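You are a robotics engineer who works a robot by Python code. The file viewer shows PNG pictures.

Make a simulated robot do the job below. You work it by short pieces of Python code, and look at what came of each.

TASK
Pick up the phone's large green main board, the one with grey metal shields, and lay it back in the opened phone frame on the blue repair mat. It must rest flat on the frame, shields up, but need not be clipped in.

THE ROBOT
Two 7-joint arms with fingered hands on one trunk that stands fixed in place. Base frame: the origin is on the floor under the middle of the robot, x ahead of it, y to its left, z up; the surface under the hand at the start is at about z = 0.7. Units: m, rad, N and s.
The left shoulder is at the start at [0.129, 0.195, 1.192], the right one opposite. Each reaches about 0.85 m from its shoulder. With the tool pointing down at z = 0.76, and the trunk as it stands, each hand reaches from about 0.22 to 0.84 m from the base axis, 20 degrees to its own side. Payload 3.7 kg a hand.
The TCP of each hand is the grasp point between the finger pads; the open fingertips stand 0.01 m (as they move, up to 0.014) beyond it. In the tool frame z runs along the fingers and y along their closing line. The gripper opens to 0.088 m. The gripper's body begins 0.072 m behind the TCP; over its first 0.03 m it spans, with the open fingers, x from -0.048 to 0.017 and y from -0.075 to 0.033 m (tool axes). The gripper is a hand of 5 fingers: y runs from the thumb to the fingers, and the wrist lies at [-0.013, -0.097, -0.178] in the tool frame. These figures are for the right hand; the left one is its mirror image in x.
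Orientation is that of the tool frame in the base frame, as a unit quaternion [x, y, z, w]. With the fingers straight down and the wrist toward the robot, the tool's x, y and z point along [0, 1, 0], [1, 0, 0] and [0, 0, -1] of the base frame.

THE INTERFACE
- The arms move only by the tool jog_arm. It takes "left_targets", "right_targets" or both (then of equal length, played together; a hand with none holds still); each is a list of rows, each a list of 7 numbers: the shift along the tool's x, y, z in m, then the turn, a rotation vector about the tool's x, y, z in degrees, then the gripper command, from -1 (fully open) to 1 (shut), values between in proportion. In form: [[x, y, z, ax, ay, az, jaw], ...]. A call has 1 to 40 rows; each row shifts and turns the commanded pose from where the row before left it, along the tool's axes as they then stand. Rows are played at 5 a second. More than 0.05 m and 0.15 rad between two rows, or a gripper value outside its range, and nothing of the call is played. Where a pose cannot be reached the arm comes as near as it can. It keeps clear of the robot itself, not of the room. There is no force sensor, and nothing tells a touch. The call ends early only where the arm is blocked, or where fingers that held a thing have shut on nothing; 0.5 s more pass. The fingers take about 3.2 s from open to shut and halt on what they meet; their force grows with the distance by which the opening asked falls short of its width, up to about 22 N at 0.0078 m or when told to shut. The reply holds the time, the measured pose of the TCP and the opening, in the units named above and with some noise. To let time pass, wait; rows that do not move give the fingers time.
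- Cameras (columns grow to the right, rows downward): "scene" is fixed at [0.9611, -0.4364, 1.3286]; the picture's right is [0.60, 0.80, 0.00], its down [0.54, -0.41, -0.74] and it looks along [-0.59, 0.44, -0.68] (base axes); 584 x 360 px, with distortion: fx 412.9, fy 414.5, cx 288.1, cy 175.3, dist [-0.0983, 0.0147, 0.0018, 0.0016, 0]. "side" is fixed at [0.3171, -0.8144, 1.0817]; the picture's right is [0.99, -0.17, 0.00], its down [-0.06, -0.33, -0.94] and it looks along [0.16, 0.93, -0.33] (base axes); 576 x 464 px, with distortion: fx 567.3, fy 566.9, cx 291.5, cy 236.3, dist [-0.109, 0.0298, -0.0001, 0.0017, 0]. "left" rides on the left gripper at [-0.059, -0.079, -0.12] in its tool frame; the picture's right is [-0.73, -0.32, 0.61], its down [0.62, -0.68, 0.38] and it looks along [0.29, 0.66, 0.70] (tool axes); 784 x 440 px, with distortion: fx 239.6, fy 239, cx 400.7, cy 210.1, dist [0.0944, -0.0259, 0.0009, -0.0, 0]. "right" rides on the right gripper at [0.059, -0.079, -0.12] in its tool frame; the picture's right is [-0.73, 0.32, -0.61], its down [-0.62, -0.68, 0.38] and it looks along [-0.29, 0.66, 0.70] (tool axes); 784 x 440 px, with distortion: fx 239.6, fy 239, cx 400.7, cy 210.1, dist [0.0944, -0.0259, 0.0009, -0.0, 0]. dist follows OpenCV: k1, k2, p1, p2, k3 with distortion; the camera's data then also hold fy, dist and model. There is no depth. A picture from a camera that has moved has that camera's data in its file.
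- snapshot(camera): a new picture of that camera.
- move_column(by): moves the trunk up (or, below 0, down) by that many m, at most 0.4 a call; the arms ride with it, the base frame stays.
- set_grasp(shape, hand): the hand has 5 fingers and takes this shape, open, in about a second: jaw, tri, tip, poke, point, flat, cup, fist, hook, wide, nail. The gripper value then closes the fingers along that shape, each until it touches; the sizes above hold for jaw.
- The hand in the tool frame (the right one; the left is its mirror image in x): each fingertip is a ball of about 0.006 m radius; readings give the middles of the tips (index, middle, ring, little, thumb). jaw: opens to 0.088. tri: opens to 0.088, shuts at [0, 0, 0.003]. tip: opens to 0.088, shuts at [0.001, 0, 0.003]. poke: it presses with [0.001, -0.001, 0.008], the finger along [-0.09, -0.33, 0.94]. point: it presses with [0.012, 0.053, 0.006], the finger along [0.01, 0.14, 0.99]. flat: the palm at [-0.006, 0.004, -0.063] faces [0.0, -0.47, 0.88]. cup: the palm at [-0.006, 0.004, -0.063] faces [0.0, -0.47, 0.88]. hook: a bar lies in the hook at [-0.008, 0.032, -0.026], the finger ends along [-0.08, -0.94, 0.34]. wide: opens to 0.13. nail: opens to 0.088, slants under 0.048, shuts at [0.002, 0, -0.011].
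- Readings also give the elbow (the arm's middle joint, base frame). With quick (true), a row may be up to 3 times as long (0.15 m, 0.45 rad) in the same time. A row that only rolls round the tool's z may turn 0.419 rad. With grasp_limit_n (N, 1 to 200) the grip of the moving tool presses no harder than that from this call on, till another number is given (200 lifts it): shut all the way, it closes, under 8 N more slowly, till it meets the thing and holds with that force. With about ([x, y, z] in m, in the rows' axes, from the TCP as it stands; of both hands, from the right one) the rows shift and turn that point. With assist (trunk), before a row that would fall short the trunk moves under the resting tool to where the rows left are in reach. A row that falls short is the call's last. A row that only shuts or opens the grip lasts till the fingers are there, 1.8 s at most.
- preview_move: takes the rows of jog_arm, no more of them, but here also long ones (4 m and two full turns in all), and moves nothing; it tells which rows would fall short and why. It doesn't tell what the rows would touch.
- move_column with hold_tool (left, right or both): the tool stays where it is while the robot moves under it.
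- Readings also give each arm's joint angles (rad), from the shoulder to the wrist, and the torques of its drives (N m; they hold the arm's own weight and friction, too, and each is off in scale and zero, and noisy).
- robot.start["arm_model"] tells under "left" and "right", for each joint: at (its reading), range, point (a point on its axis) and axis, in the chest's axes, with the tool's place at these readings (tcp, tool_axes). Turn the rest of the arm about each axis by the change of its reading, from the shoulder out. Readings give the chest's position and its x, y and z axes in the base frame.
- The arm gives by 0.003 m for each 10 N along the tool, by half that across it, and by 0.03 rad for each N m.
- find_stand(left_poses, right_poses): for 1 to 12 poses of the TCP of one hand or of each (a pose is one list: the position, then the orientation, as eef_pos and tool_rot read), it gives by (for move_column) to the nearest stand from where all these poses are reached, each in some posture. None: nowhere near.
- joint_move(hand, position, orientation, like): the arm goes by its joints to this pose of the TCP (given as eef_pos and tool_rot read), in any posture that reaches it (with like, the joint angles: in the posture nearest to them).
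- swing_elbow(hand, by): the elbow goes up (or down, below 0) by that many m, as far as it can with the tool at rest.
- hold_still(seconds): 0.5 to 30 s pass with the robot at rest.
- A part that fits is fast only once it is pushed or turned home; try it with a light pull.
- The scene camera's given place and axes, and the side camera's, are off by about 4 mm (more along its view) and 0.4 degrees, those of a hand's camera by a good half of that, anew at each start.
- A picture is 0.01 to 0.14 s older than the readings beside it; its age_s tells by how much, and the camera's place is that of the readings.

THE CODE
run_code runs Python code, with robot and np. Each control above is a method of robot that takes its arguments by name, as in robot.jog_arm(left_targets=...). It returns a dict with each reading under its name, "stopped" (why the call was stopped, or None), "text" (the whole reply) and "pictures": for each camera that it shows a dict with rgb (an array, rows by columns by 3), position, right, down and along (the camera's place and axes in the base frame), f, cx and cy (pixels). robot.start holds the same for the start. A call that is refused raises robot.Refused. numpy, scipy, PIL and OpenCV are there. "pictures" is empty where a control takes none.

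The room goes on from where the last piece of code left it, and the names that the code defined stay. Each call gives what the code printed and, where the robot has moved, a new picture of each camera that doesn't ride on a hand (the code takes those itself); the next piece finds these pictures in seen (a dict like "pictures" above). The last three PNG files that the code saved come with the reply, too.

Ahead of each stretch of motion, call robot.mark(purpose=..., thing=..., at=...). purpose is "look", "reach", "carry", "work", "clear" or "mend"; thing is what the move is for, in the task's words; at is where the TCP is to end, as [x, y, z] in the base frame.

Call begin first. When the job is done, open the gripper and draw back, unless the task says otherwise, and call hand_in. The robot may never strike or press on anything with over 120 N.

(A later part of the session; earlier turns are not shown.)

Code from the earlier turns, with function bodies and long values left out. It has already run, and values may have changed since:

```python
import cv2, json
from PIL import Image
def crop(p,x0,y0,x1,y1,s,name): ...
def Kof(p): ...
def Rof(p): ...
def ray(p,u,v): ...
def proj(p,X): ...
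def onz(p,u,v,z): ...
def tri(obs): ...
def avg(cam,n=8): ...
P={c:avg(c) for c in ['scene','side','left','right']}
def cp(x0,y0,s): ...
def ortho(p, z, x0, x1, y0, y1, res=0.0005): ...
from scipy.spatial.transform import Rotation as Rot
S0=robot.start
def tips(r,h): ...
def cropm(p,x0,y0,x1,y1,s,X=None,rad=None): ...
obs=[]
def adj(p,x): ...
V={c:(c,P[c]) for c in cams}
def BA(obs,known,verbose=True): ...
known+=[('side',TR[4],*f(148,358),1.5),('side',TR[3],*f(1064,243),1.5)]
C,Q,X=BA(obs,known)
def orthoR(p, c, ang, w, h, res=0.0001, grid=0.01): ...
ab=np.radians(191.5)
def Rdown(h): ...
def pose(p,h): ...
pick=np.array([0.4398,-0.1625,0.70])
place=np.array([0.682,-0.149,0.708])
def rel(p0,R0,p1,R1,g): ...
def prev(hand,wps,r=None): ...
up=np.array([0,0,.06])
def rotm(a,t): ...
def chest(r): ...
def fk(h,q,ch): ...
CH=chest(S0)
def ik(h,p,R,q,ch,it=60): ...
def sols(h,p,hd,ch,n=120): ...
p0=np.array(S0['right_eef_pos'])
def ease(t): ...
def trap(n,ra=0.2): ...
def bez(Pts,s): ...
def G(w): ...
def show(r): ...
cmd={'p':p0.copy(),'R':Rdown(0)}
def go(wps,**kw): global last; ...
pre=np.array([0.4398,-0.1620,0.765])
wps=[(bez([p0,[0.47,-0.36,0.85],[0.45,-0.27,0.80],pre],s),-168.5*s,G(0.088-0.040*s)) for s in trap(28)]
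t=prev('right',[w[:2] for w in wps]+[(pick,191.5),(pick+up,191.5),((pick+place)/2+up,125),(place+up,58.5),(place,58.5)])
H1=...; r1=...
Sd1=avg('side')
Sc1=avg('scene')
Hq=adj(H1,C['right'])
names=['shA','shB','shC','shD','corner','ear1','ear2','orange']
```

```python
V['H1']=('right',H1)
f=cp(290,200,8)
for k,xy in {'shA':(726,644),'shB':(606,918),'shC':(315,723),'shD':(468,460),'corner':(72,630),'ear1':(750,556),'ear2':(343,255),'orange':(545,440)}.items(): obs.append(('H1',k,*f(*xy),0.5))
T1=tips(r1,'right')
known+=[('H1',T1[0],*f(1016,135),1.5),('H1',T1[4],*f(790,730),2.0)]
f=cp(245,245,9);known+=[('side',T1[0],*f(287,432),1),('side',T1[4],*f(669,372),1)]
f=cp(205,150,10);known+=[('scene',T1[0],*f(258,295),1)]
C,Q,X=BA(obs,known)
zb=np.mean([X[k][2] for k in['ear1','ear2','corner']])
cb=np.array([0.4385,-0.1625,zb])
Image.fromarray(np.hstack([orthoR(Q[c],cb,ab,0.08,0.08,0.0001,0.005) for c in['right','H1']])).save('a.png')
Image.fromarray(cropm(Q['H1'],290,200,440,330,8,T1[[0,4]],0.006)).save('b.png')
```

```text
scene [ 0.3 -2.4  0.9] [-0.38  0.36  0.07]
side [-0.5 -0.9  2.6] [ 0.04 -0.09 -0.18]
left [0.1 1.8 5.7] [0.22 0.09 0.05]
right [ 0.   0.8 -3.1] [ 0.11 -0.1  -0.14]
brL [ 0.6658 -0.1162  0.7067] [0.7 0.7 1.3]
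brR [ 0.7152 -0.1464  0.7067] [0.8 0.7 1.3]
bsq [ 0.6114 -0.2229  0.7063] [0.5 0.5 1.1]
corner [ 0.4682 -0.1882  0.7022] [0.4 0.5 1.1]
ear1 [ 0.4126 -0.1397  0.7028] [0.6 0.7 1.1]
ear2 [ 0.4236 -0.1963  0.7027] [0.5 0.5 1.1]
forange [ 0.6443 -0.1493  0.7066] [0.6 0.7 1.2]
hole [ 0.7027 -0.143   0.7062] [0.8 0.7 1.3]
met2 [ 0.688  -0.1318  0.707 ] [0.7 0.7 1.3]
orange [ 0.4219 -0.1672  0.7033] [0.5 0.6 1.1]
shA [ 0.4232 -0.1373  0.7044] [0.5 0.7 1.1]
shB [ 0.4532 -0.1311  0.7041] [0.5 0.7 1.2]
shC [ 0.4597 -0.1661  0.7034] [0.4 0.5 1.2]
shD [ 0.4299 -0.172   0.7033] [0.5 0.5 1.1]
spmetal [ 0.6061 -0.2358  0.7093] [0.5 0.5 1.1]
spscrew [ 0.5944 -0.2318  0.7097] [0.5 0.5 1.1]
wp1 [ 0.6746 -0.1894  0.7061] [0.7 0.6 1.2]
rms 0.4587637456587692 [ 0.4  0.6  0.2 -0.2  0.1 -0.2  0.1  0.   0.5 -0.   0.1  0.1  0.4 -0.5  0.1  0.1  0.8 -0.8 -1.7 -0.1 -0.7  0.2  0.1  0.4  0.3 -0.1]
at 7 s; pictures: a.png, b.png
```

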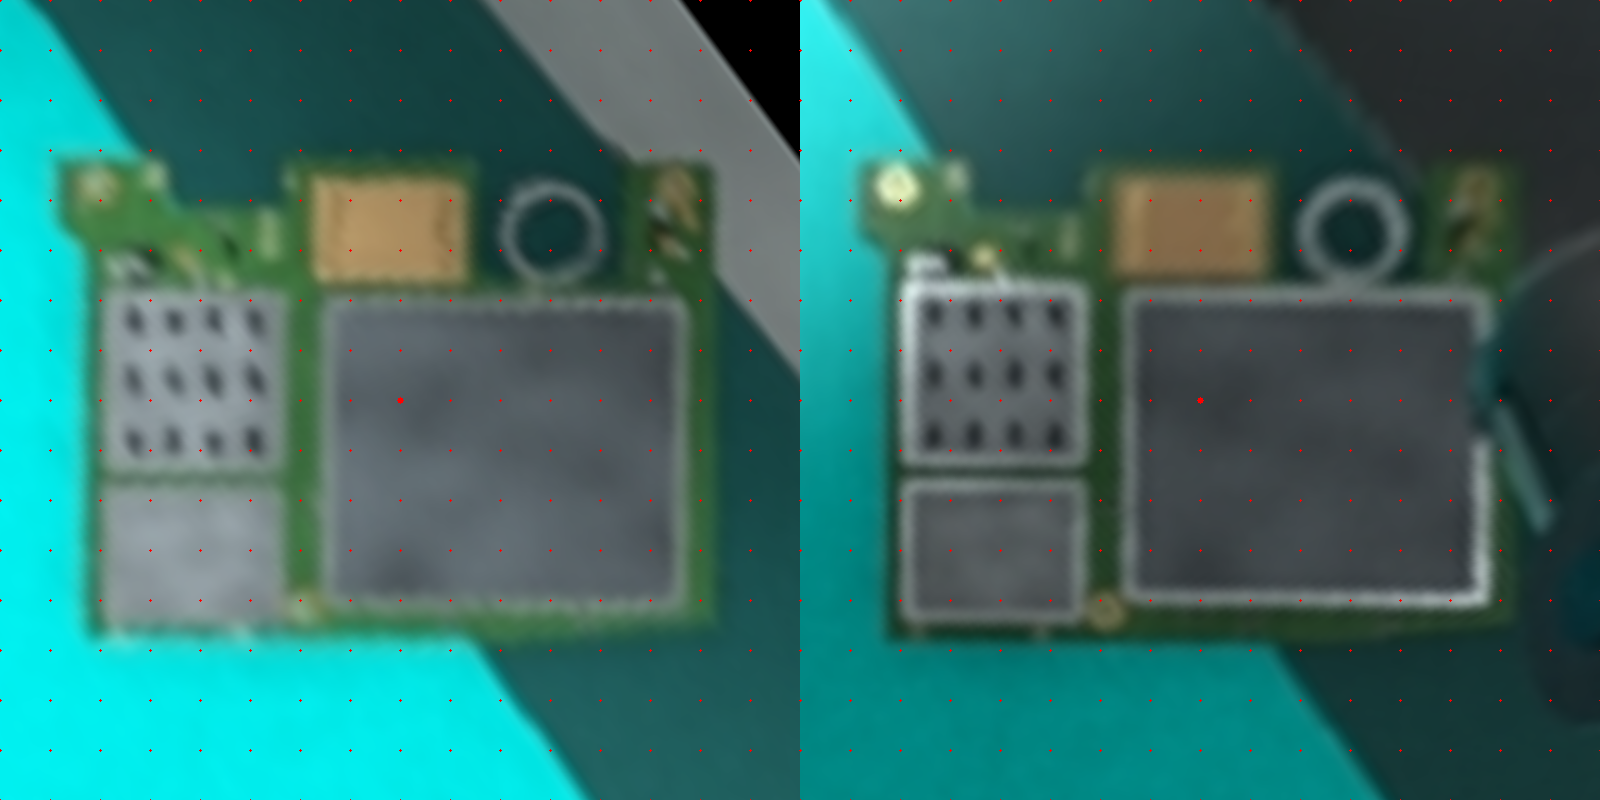

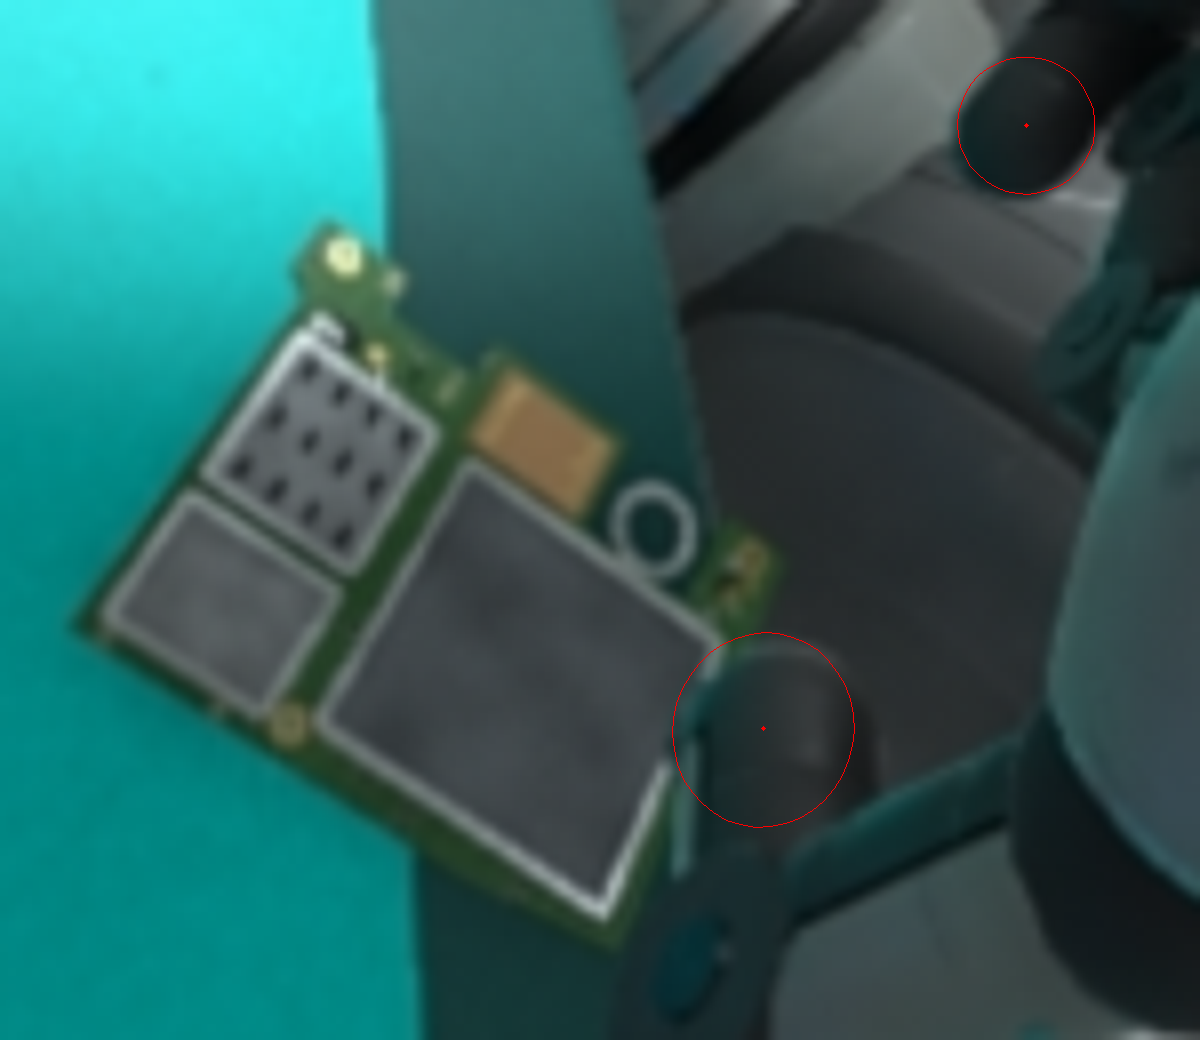

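```python
tgt=np.array([0.4393,-0.1614,0.7035])
st=cmd['p'].copy()
r2=go([(st+(tgt-st)*s,191.5,G(0.056)) for s in trap(8,0.35)])
H2=avg('right');Sd2=avg('side')
T2=tips(r2,'right')
Image.fromarray(cropm(adj(H2,C['right']),320,160,480,340,6,[X[n] for n in names]+list(T2[[0,4]]))).save('a.png')
Image.fromarray(cropm(adj(Sd2,C['side']),245,290,350,365,11,T2[[0,4]])).save('b.png')
```

```text
stopped None t 8.9 pos [0.4382, -0.1616, 0.7029] head -168.39 z [-0.006 -0.001 -1.   ] gap 0.0559
 tips [[0.0003, 0.0338, -0.0063], [-0.0082, -0.0021, -0.0382], [-0.0208, -0.0059, -0.0456], [-0.0313, -0.0076, -0.0524], [0.0005, -0.0343, -0.007]]
 q [1.239, 0.576, -1.66, 1.48, -1.607, 1.604, 0.74] tq [14.9, 2.46, 5.2, 2.77, 0.42, 0.21, 0.04] chest [0.1097, -0.0001, 1.1966]
 index/thumb base [[0.4052, -0.1687, 0.7094], [0.4719, -0.1552, 0.7097]]
at 9 s; pictures: scene, side, a.png, b.png
```

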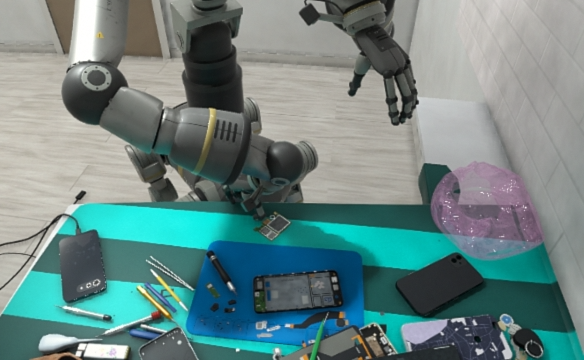

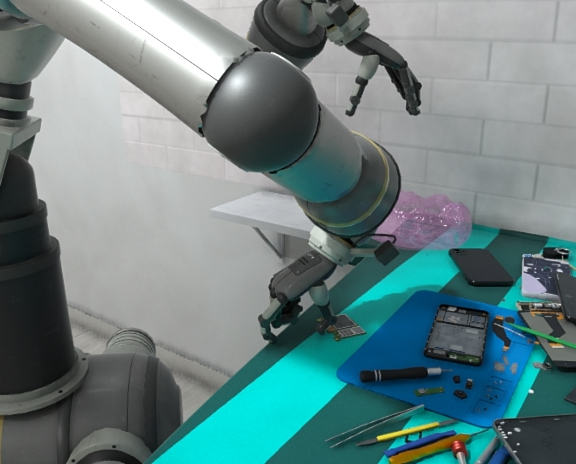

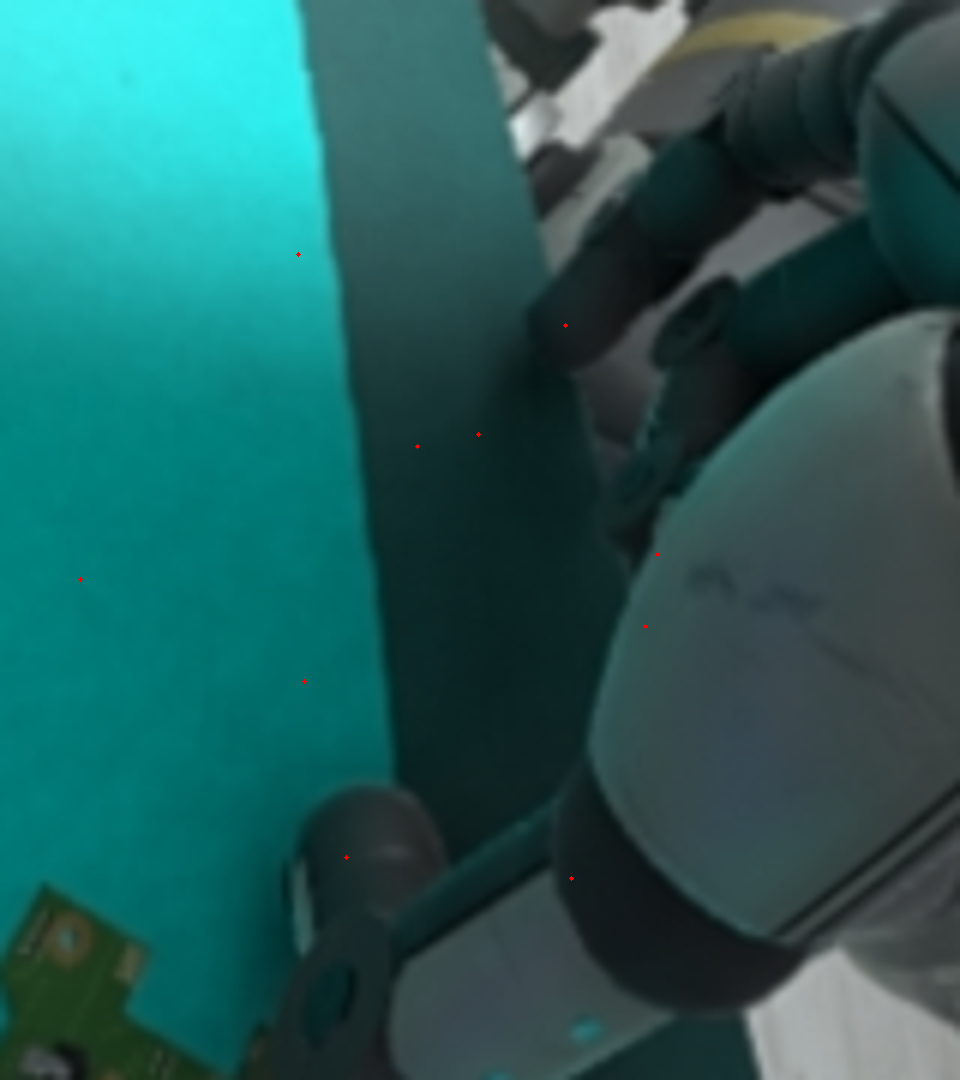

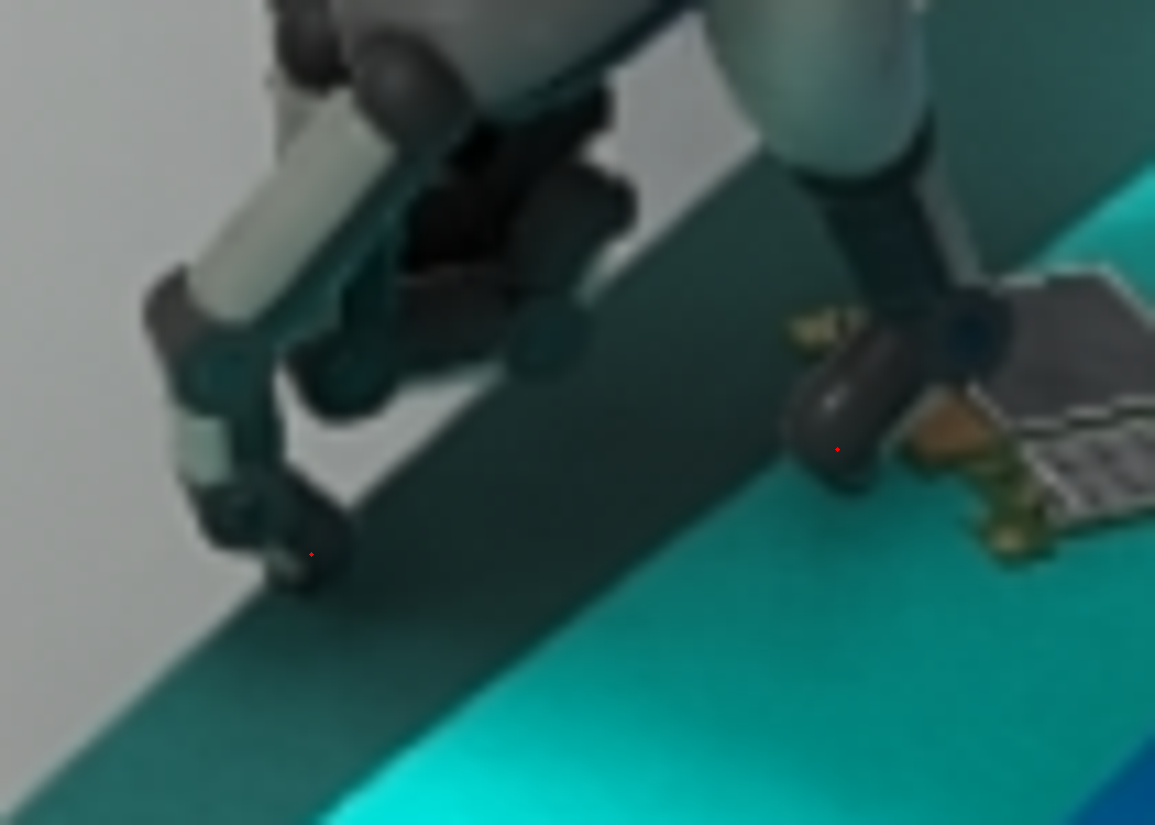

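```python
H2=avg('right');Sd2=avg('side');Sc2=avg('scene');L2=avg('left')
Image.fromarray(np.vstack([H2['rgb'],L2['rgb']])).resize((1176,1320),Image.BICUBIC).save('a.png')
cb2=np.array([0.50,-0.13,zb])
Image.fromarray(np.hstack([orthoR(p,cb2,ab,0.10,0.10,0.0002,0.01) for p in[adj(Sc2,C['scene']),adj(Sd2,C['side']),adj(H2,C['right'])]])).save('b.png')
Image.fromarray(np.vstack([P['scene']['rgb'][170:],Sc2['rgb'][170:]])).resize((1460,950),Image.BICUBIC).save('c.png')
print(r2['text'])
```

```text
clock: 8.9
left_eef_pos: [0.5978, 0.0029, 0.9783]
left_tool_rot: [0.707, 0.707, 0.0, 0.001]
left_finger_gap: 0.0876
left_shape: jaw
left_fingertips: [[-0.0048, 0.0487, 0.0018], [0.009, 0.0495, 0.0032], [0.0227, 0.0497, 0.0008], [0.0356, 0.0473, -0.0161], [0.0005, -0.05, 0.0012]]
left_joint angles: [1.038, 0.159, -0.744, 1.929, 0.213, -1.906, 0.808]
left_joint torques: [14.23, -1.87, 4.63, 3.56, -0.26, 0.35, -0.13]
left_elbow: [0.3772, 0.2267, 0.9694]
right_eef_pos: [0.4382, -0.1616, 0.7029]
right_tool_rot: [0.775, -0.632, -0.002, 0.002]
right_finger_gap: 0.0559
right_shape: nail
right_fingertips: [[0.0003, 0.0338, -0.0063], [-0.0082, -0.0021, -0.0382], [-0.0208, -0.0059, -0.0456], [-0.0313, -0.0076, -0.0524], [0.0005, -0.0343, -0.007]]
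right_joint angles: [1.239, 0.576, -1.66, 1.48, -1.607, 1.604, 0.74]
right_joint torques: [14.9, 2.46, 5.2, 2.77, 0.42, 0.21, 0.04]
right_elbow: [0.3699, -0.3534, 1.0235]
right joints allow a turn about the tool's z of: [2.269, -2.443]
trunk travel left (down, up): [-0.212, 0.204]
chest position: [0.1097, -0.0001, 1.1966]
chest axes: [[0.9642, 0.0, -0.2651], [0.0, 1.0, 0.0], [0.2651, 0.0, 0.9642]]
at 9 s; pictures: a.png, b.png, c.png
```

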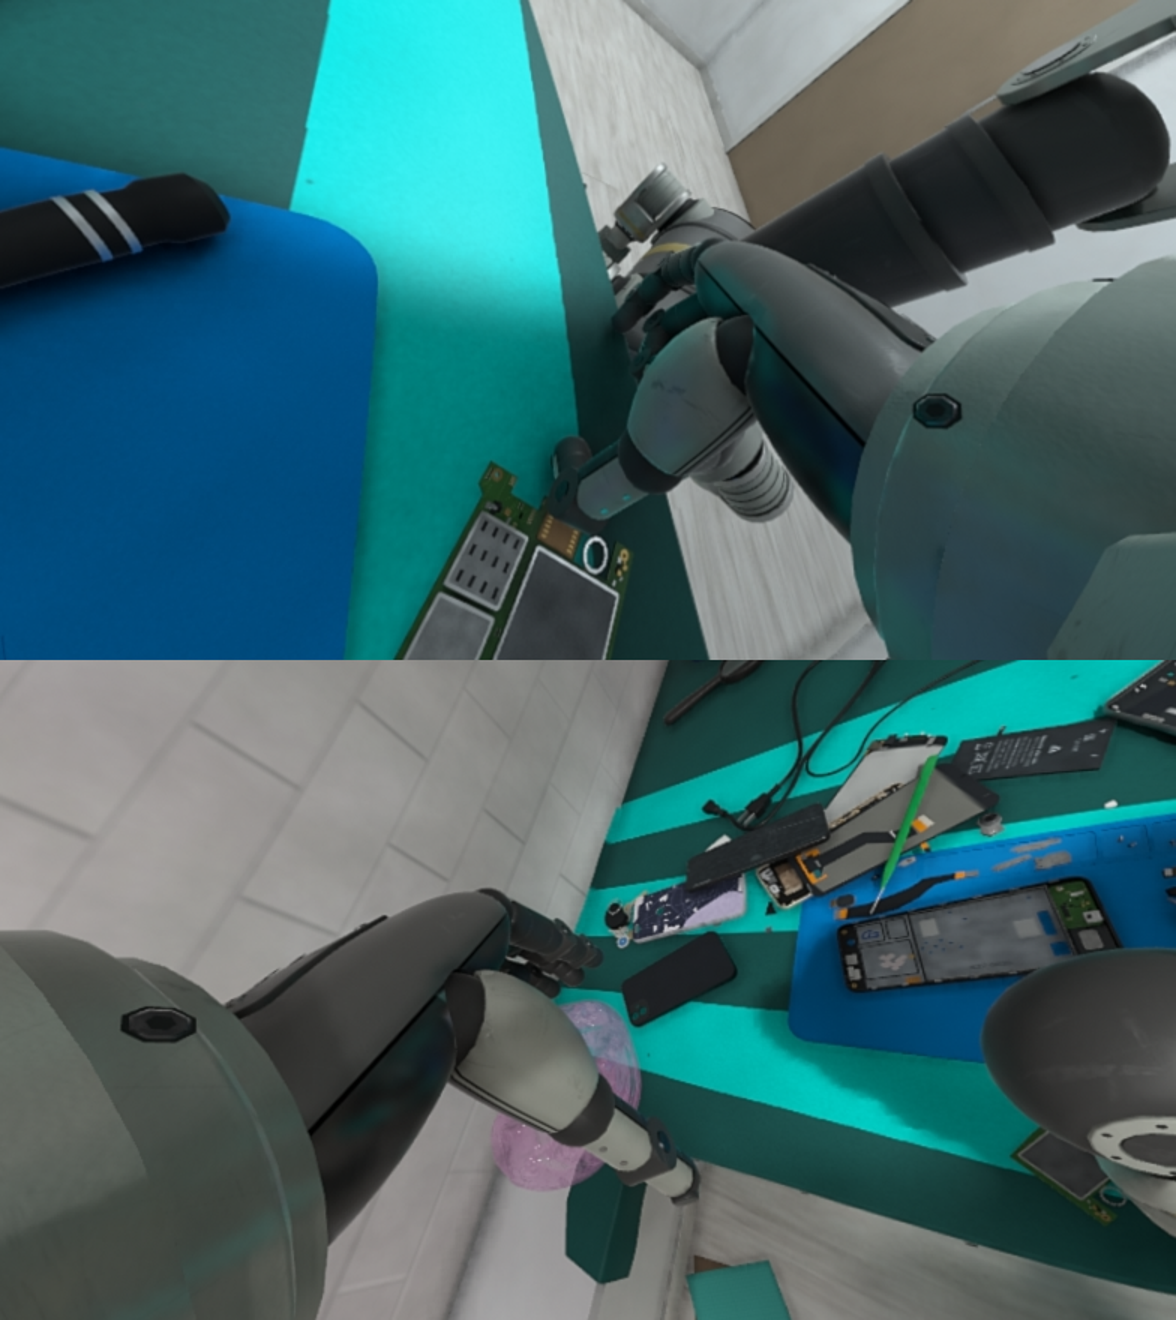

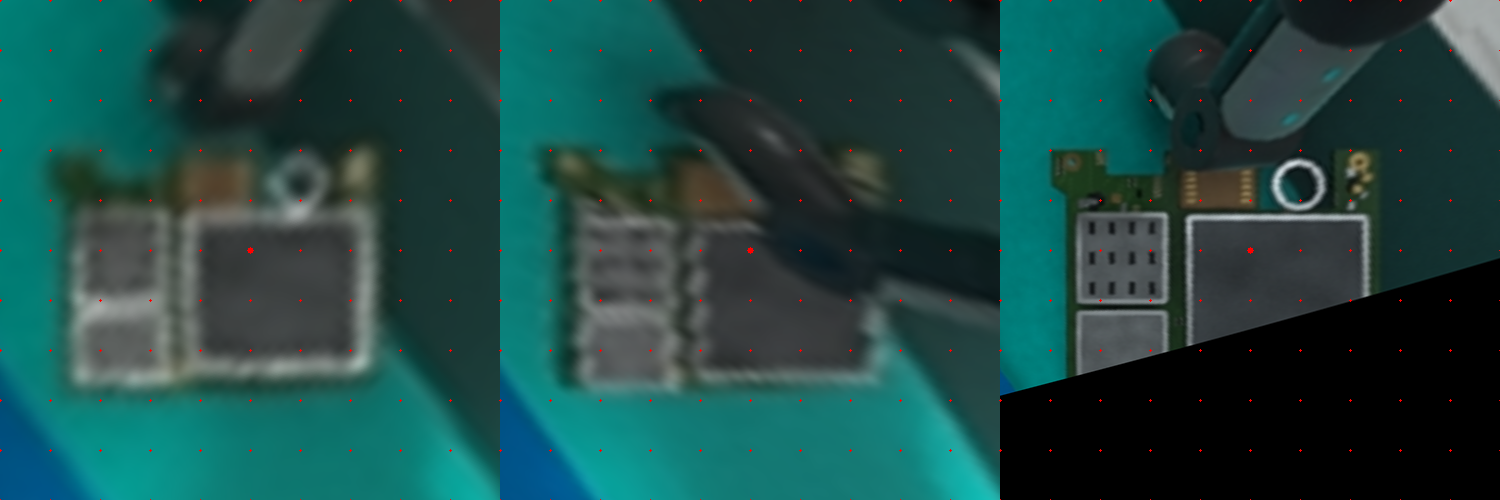

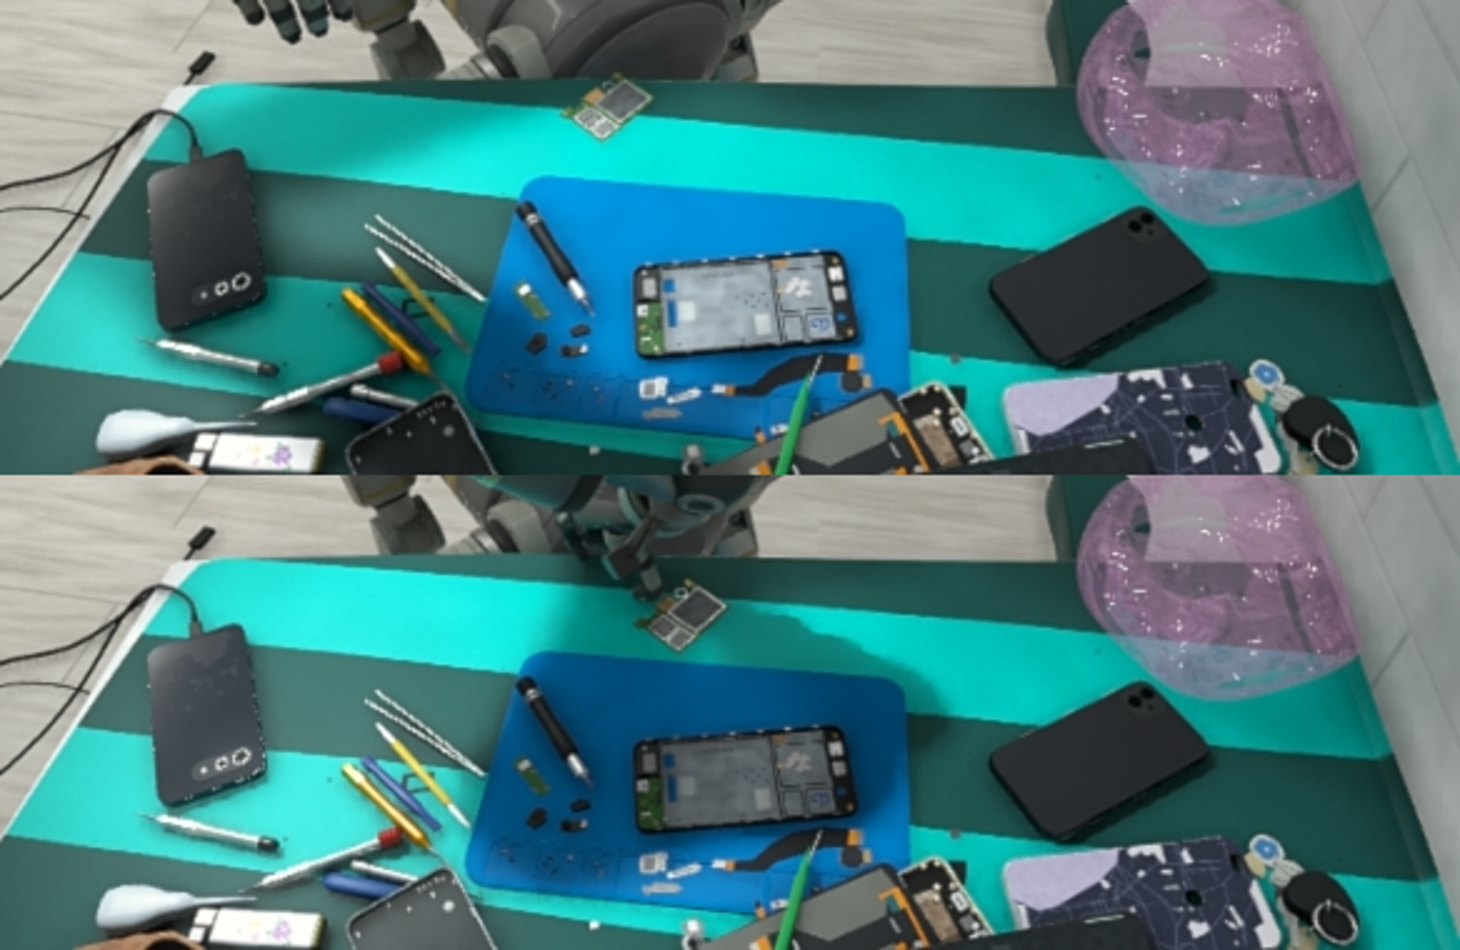

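```python
V['H2']=('right',H2);V['L2']=('left',L2)
Q['H2']=adj(H2,C['right']);Q['L2']=adj(L2,C['left'])
cb2=np.array([0.5048,-0.1348,zb])
Image.fromarray(np.hstack([orthoR(Q[v],cb2,ab,0.08,0.08,0.0001,0.005) for v in['H2','L2']])).save('a.png')
# stripe edge: offset of the dark/cyan boundary in each view as a function of assumed z
def edge(p,c,n,z,L=0.012):
    s=np.linspace(-L,L,121);pp=np.array([c[0],c[1],z])+s[:,None]*np.array([n[0],n[1],0])
    uv=proj(p,pp).astype(np.float32)
    g=cv2.remap(p['rgb'][:,:,1].astype(np.float32),uv[None,:,0],uv[None,:,1],cv2.INTER_LINEAR)[0]
    lo,hi=g[:15].mean(),g[-15:].mean()
    return L-2*L*np.mean(np.clip((g-lo)/(hi-lo),0,1)),hi-lo
e1=onz(Q['H2'],549/1.5,200/1.5,0.7);e2=onz(Q['H2'],572/1.5,380/1.5,0.7);print(e1,e2)
d=(e2-e1)/np.linalg.norm(e2-e1);n=np.array([d[1],-d[0]])
for cc in[e1,e1+0.03*d,e1+0.05*d,e2+0.11*d,e2+0.15*d]:
    print(cc.round(3))
    for z in[0.698,0.700,0.702]:
        print('  ',z,{v:(round(edge(Q[v],cc,n,z)[0]*1e3,1),int(edge(Q[v],cc,n,z)[1])) for v in['scene','side','right','H1','H2','left'] if edge(Q[v],cc,n,z)[1]>40})
Image.fromarray(cropm(adj(Sd2,C['side']),255,300,375,355,12,T2[[0,4]],0.006)).save('b.png')
```

```text
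[ 0.37635291 -0.23674808  0.7       ] [ 0.44249308 -0.16694192  0.7       ]
[ 0.376 -0.237  0.7  ]
code16:12: RuntimeWarning: invalid value encountered in divide
  return L-2*L*np.mean(np.clip((g-lo)/(hi-lo),0,1)),hi-lo
   0.698 {'scene': (np.float32(-0.2), 105), 'side': (np.float32(-0.7), 102), 'right': (np.float32(1.9), 110), 'H1': (np.float32(-0.1), 118), 'H2': (np.float32(-0.9), 118)}
   0.7 {'scene': (np.float32(1.3), 101), 'side': (np.float32(1.2), 103), 'right': (np.float32(2.1), 110), 'H1': (np.float32(0.8), 118), 'H2': (np.float32(0.5), 118)}
   0.702 {'scene': (np.float32(2.9), 98), 'side': (np.float32(2.8), 102), 'right': (np.float32(2.3), 110), 'H1': (np.float32(1.8), 118), 'H2': (np.float32(1.8), 118)}
[ 0.397 -0.215  0.7  ]
   0.698 {'scene': (np.float32(-0.2), 131), 'side': (np.float32(-0.8), 127), 'right': (np.float32(1.4), 141), 'H1': (np.float32(-0.3), 122), 'H2': (np.float32(-1.0), 123), 'left': (np.float32(3.4), 158)}
   0.7 {'scene': (np.float32(1.1), 125), 'side': (np.float32(0.7), 127), 'right': (np.float32(1.7), 141), 'H1': (np.float32(0.6), 123), 'H2': (np.float32(0.2), 124), 'left': (np.float32(7.1), 141)}
   0.702 {'scene': (np.float32(2.5), 121), 'side': (np.float32(2.2), 127), 'right': (np.float32(1.9), 141), 'H1': (np.float32(1.4), 123), 'H2': (np.float32(1.5), 124)}
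[ 0.411 -0.2    0.7  ]
   0.698 {'scene': (np.float32(-1.2), 144), 'side': (np.float32(-1.5), 138), 'right': (np.float32(0.9), 146), 'H1': (np.float32(-0.7), 119), 'H2': (np.float32(-1.4), 117)}
   0.7 {'scene': (np.float32(0.2), 143), 'side': (np.float32(0.1), 140), 'right': (np.float32(1.1), 146), 'H1': (np.float32(0.3), 120), 'H2': (np.float32(-0.2), 119)}
   0.702 {'scene': (np.float32(1.6), 140), 'side': (np.float32(1.5), 140), 'right': (np.float32(1.3), 147), 'H1': (np.float32(1.2), 121), 'H2': (np.float32(1.1), 122)}
[ 0.518 -0.087  0.7  ]
   0.698 {'scene': (np.float32(-1.2), 128), 'side': (np.float32(-1.7), 127), 'right': (np.float32(1.7), 132), 'left': (np.float32(2.7), 122)}
   0.7 {'scene': (np.float32(0.5), 128), 'side': (np.float32(0.0), 127), 'right': (np.float32(2.0), 133), 'left': (np.float32(2.6), 122)}
   0.702 {'scene': (np.float32(2.2), 128), 'side': (np.float32(1.9), 128), 'right': (np.float32(2.4), 134), 'left': (np.float32(2.5), 122)}
[ 0.546 -0.058  0.7  ]
   0.698 {'scene': (np.float32(-1.1), 129), 'side': (np.float32(-1.3), 128), 'right': (np.float32(2.3), 133), 'left': (np.float32(3.1), 122)}
   0.7 {'scene': (np.float32(0.6), 129), 'side': (np.float32(0.5), 129), 'right': (np.float32(2.5), 133), 'left': (np.float32(3.0), 122)}
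   0.702 {'scene': (np.float32(2.2), 130), 'side': (np.float32(2.3), 129), 'right': (np.float32(2.8), 133), 'left': (np.float32(2.8), 122)}
at 9 s; pictures: a.png, b.png
```

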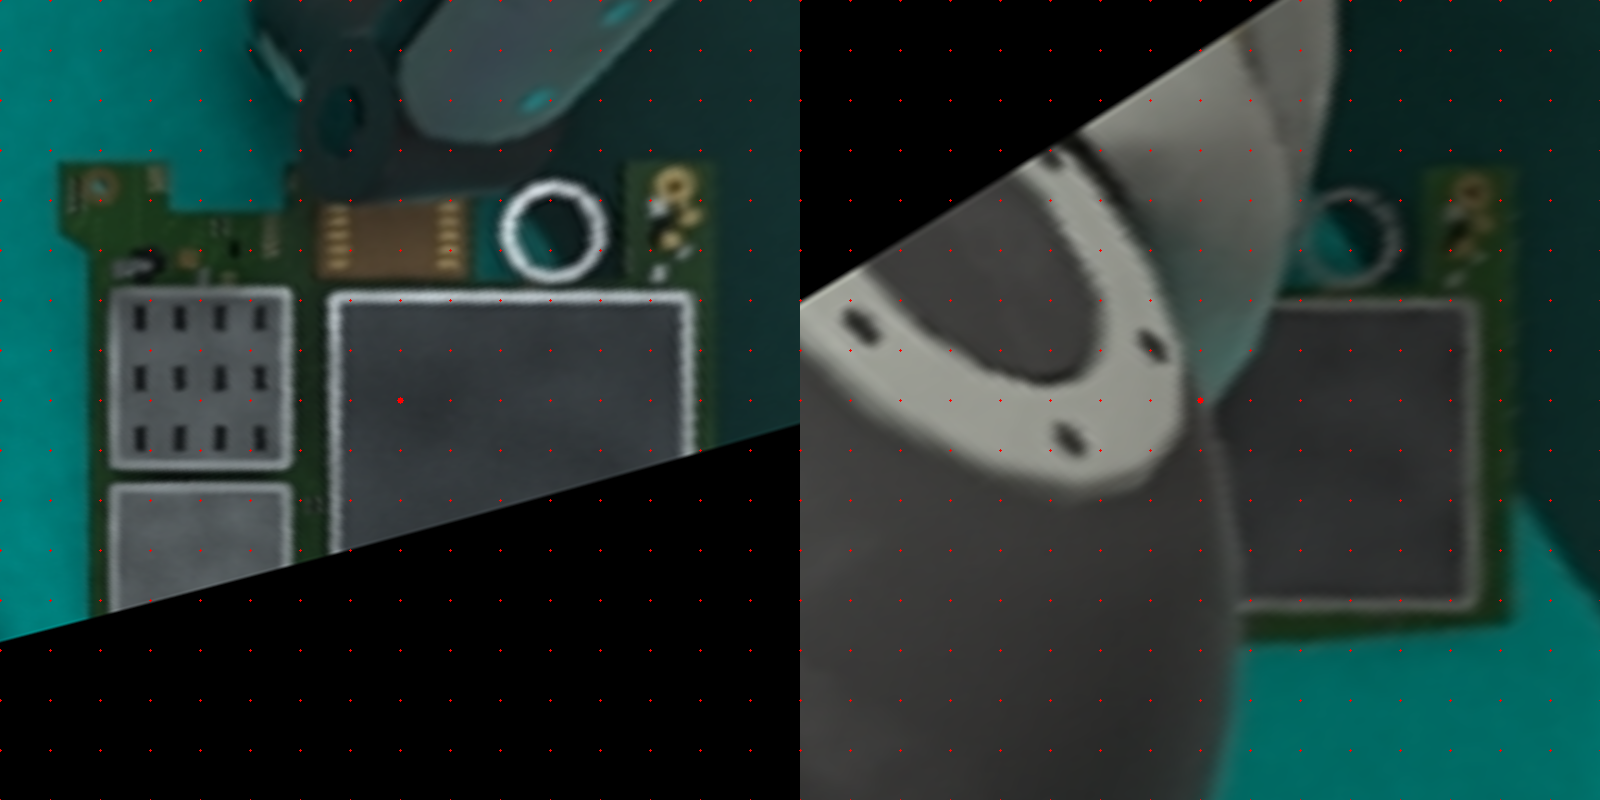

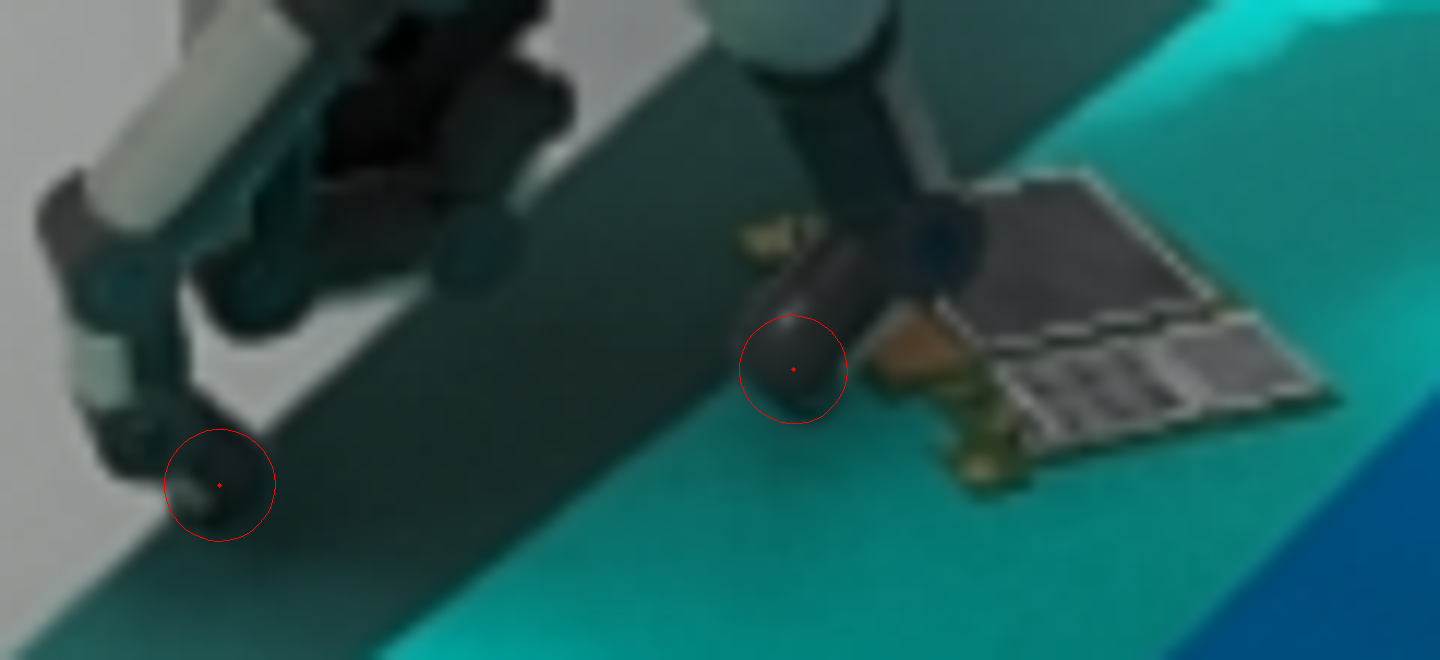

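```python
robot.mark(purpose='mend',thing="the phone's large green main board, which has shifted",at=[0.5048,-0.1348,0.697])
st=cmd['p'].copy();tgt=np.array([0.5056,-0.1341,0.7008]);uz=np.array([0,0,0.04])
r3=go([(bez([st,st+uz,tgt+uz,tgt],s),191.5,G(0.049)) for s in trap(12,0.3)])
H3=avg('right');Sd3=avg('side');T3=tips(r3,'right')
Image.fromarray(cropm(adj(H3,C['right']),320,160,480,340,6,list(T3[[0,4]]),0.006)).save('a.png')
Image.fromarray(cropm(adj(Sd3,C['side']),295,280,400,350,11,T3[[0,4]])).save('b.png')
Image.fromarray(orthoR(adj(H3,C['right']),cb2,ab,0.09,0.09,0.0001,0.005)).save('c.png')
```

```text
stopped None t 11.6 pos [0.5057, -0.1349, 0.7008] head -168.39 z [-0.006 -0.001 -1.   ] gap 0.0495
 tips [[0.0011, 0.0314, -0.0103], [-0.0067, -0.0029, -0.0404], [-0.0208, -0.0059, -0.0456], [-0.0313, -0.0076, -0.0524], [-0.0002, -0.0316, -0.0096]]
 q [1.281, 0.38, -1.634, 1.138, -1.578, 1.658, 0.588] tq [17.09, 1.36, 4.85, 2.62, 0.33, 0.17, 0.08] chest [0.1098, -0.0001, 1.1966]
 index/thumb base [[0.4752, -0.1423, 0.7113], [0.5367, -0.1283, 0.7102]]
at 12 s; pictures: scene, side, a.png, b.png, c.png
```

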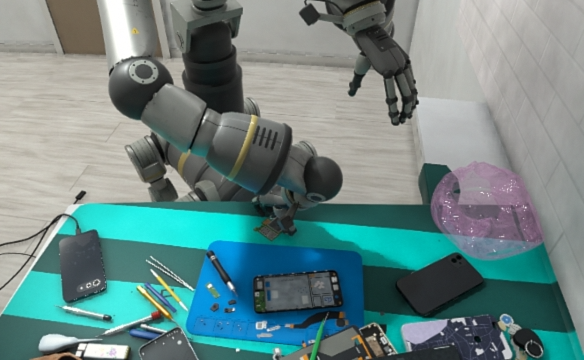

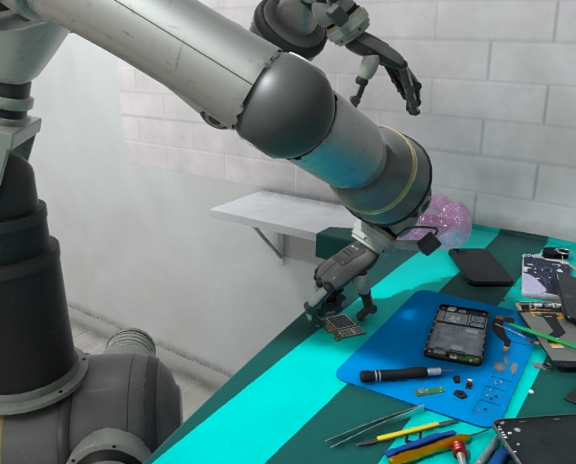

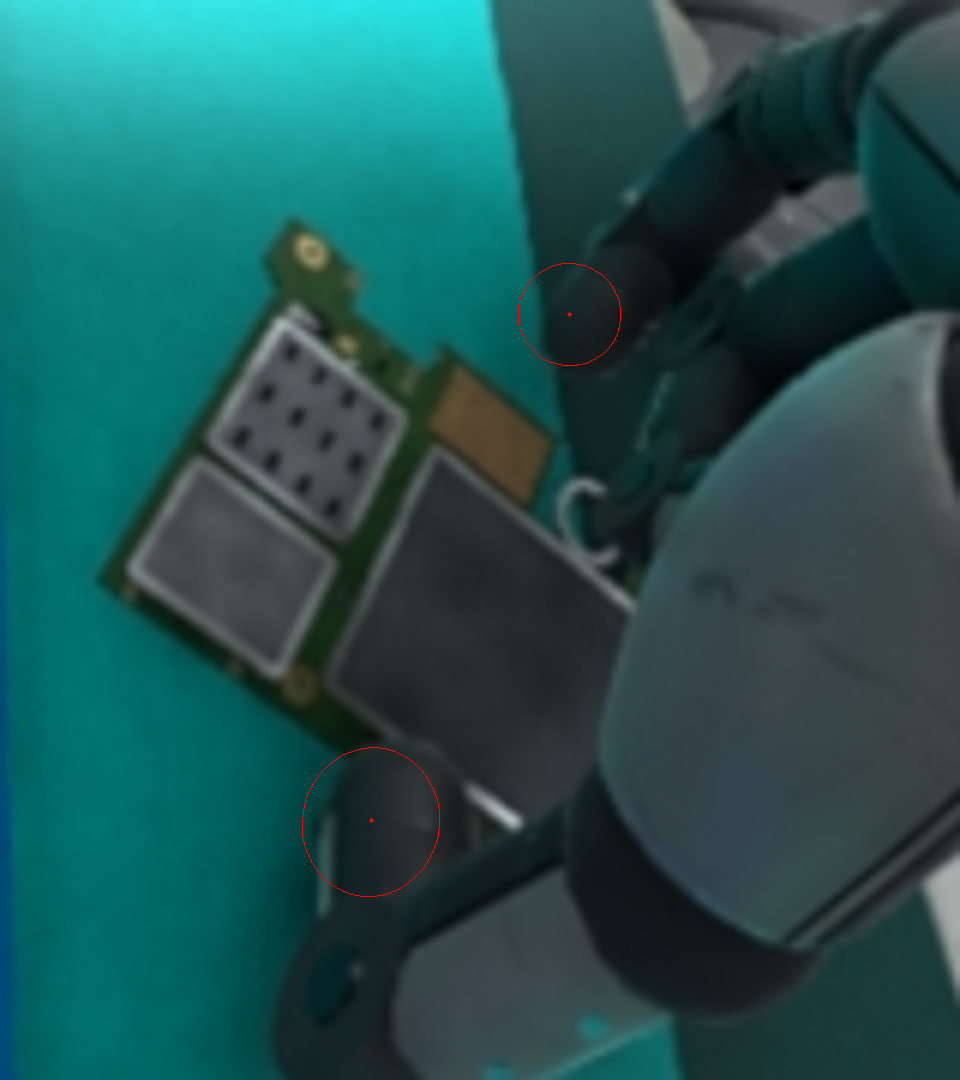

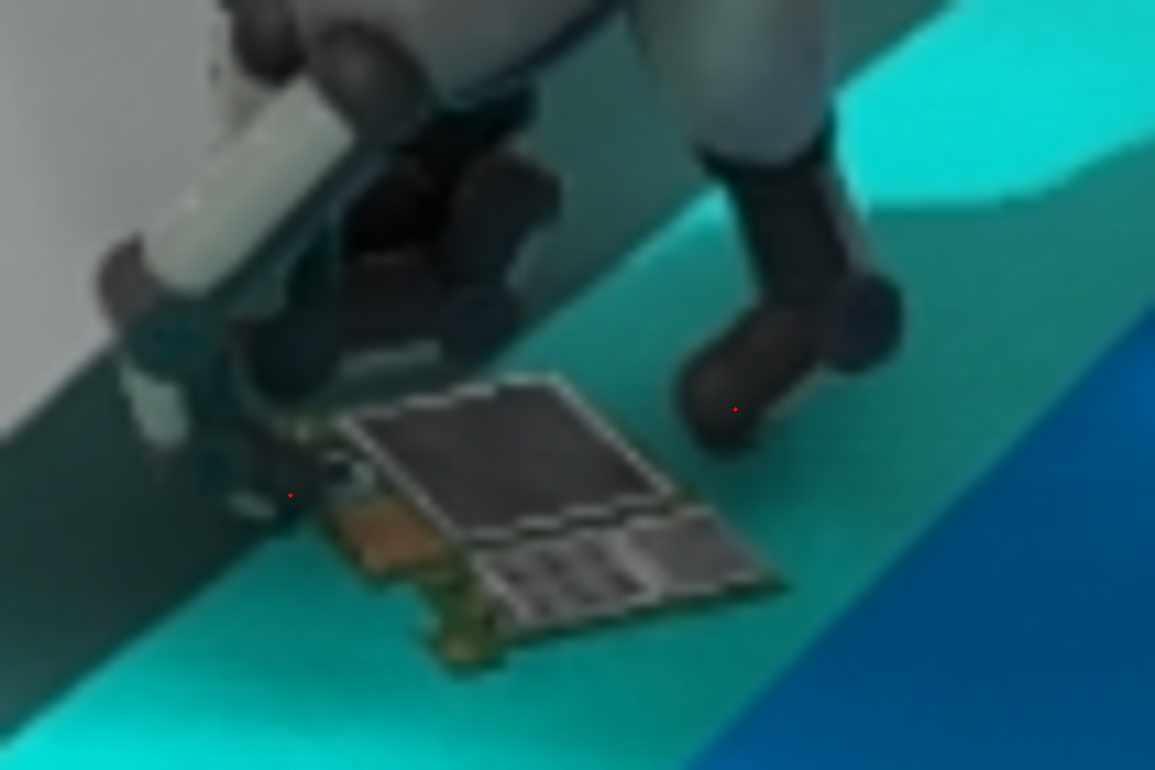

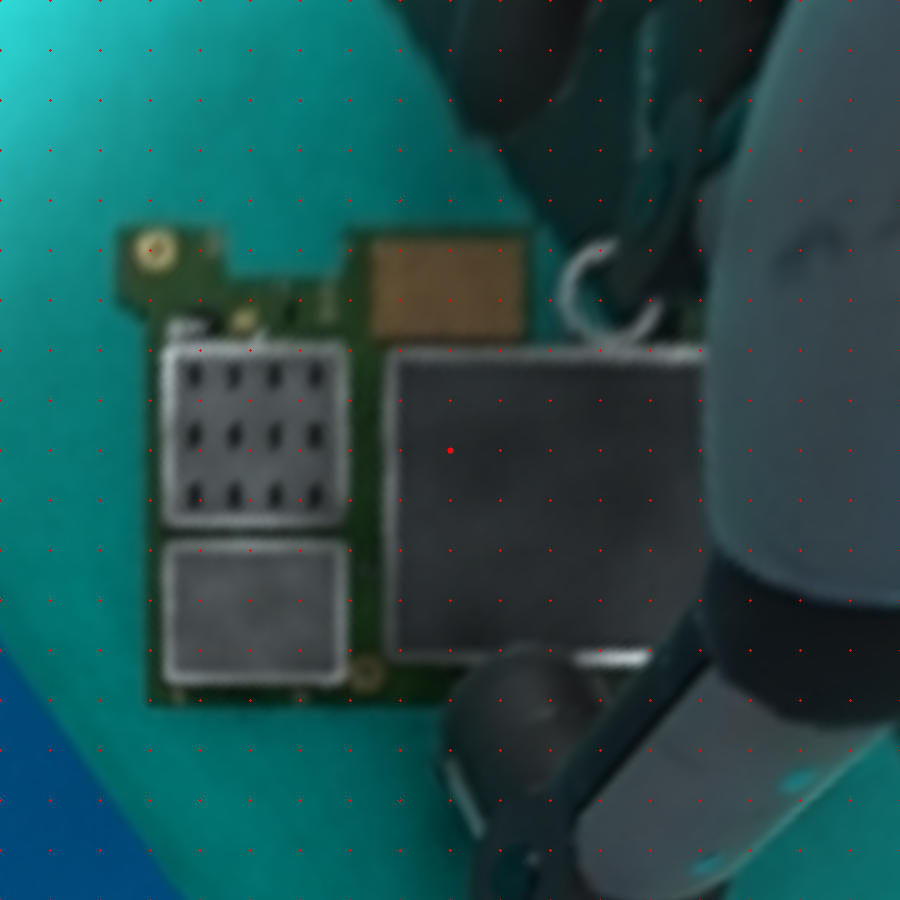

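```python
robot.mark(purpose='reach',thing="the phone's large green main board",at=[0.5055,-0.1345,0.696])
st=cmd['p'].copy();tgt=st+[0,0,-0.005]
r4=go([(st+(tgt-st)*s,191.5,G(0.049)) for s in [0.4,0.75,1]])
H4=avg('right');Sd4=avg('side');T4=tips(r4,'right')
Image.fromarray(np.hstack([cropm(adj(h,C['right']),320,180,460,340,5) for h in(H3,H4)])).save('a.png')
Image.fromarray(np.vstack([cropm(adj(s,C['side']),295,290,400,345,11,T3[[0,4]]) for s in (Sd3,Sd4)])).save('b.png')
```

```text
stopped None t 12.4 pos [0.5057, -0.134, 0.6962] head -168.39 z [-0.004 -0.002 -1.   ] gap 0.0494
 tips [[0.0011, 0.0314, -0.0103], [-0.0067, -0.0029, -0.0404], [-0.0208, -0.0059, -0.0456], [-0.0313, -0.0076, -0.0524], [0.0002, -0.0316, -0.011]]
 q [1.276, 0.372, -1.635, 1.119, -1.581, 1.653, 0.578] tq [15.13, 1.03, 3.97, 1.83, 0.33, -0.11, -0.01] chest [0.1094, 0.0013, 1.1972]
 index/thumb base [[0.4752, -0.1414, 0.7066], [0.5367, -0.1278, 0.7071]]
at 12 s; pictures: scene, side, a.png, b.png
```

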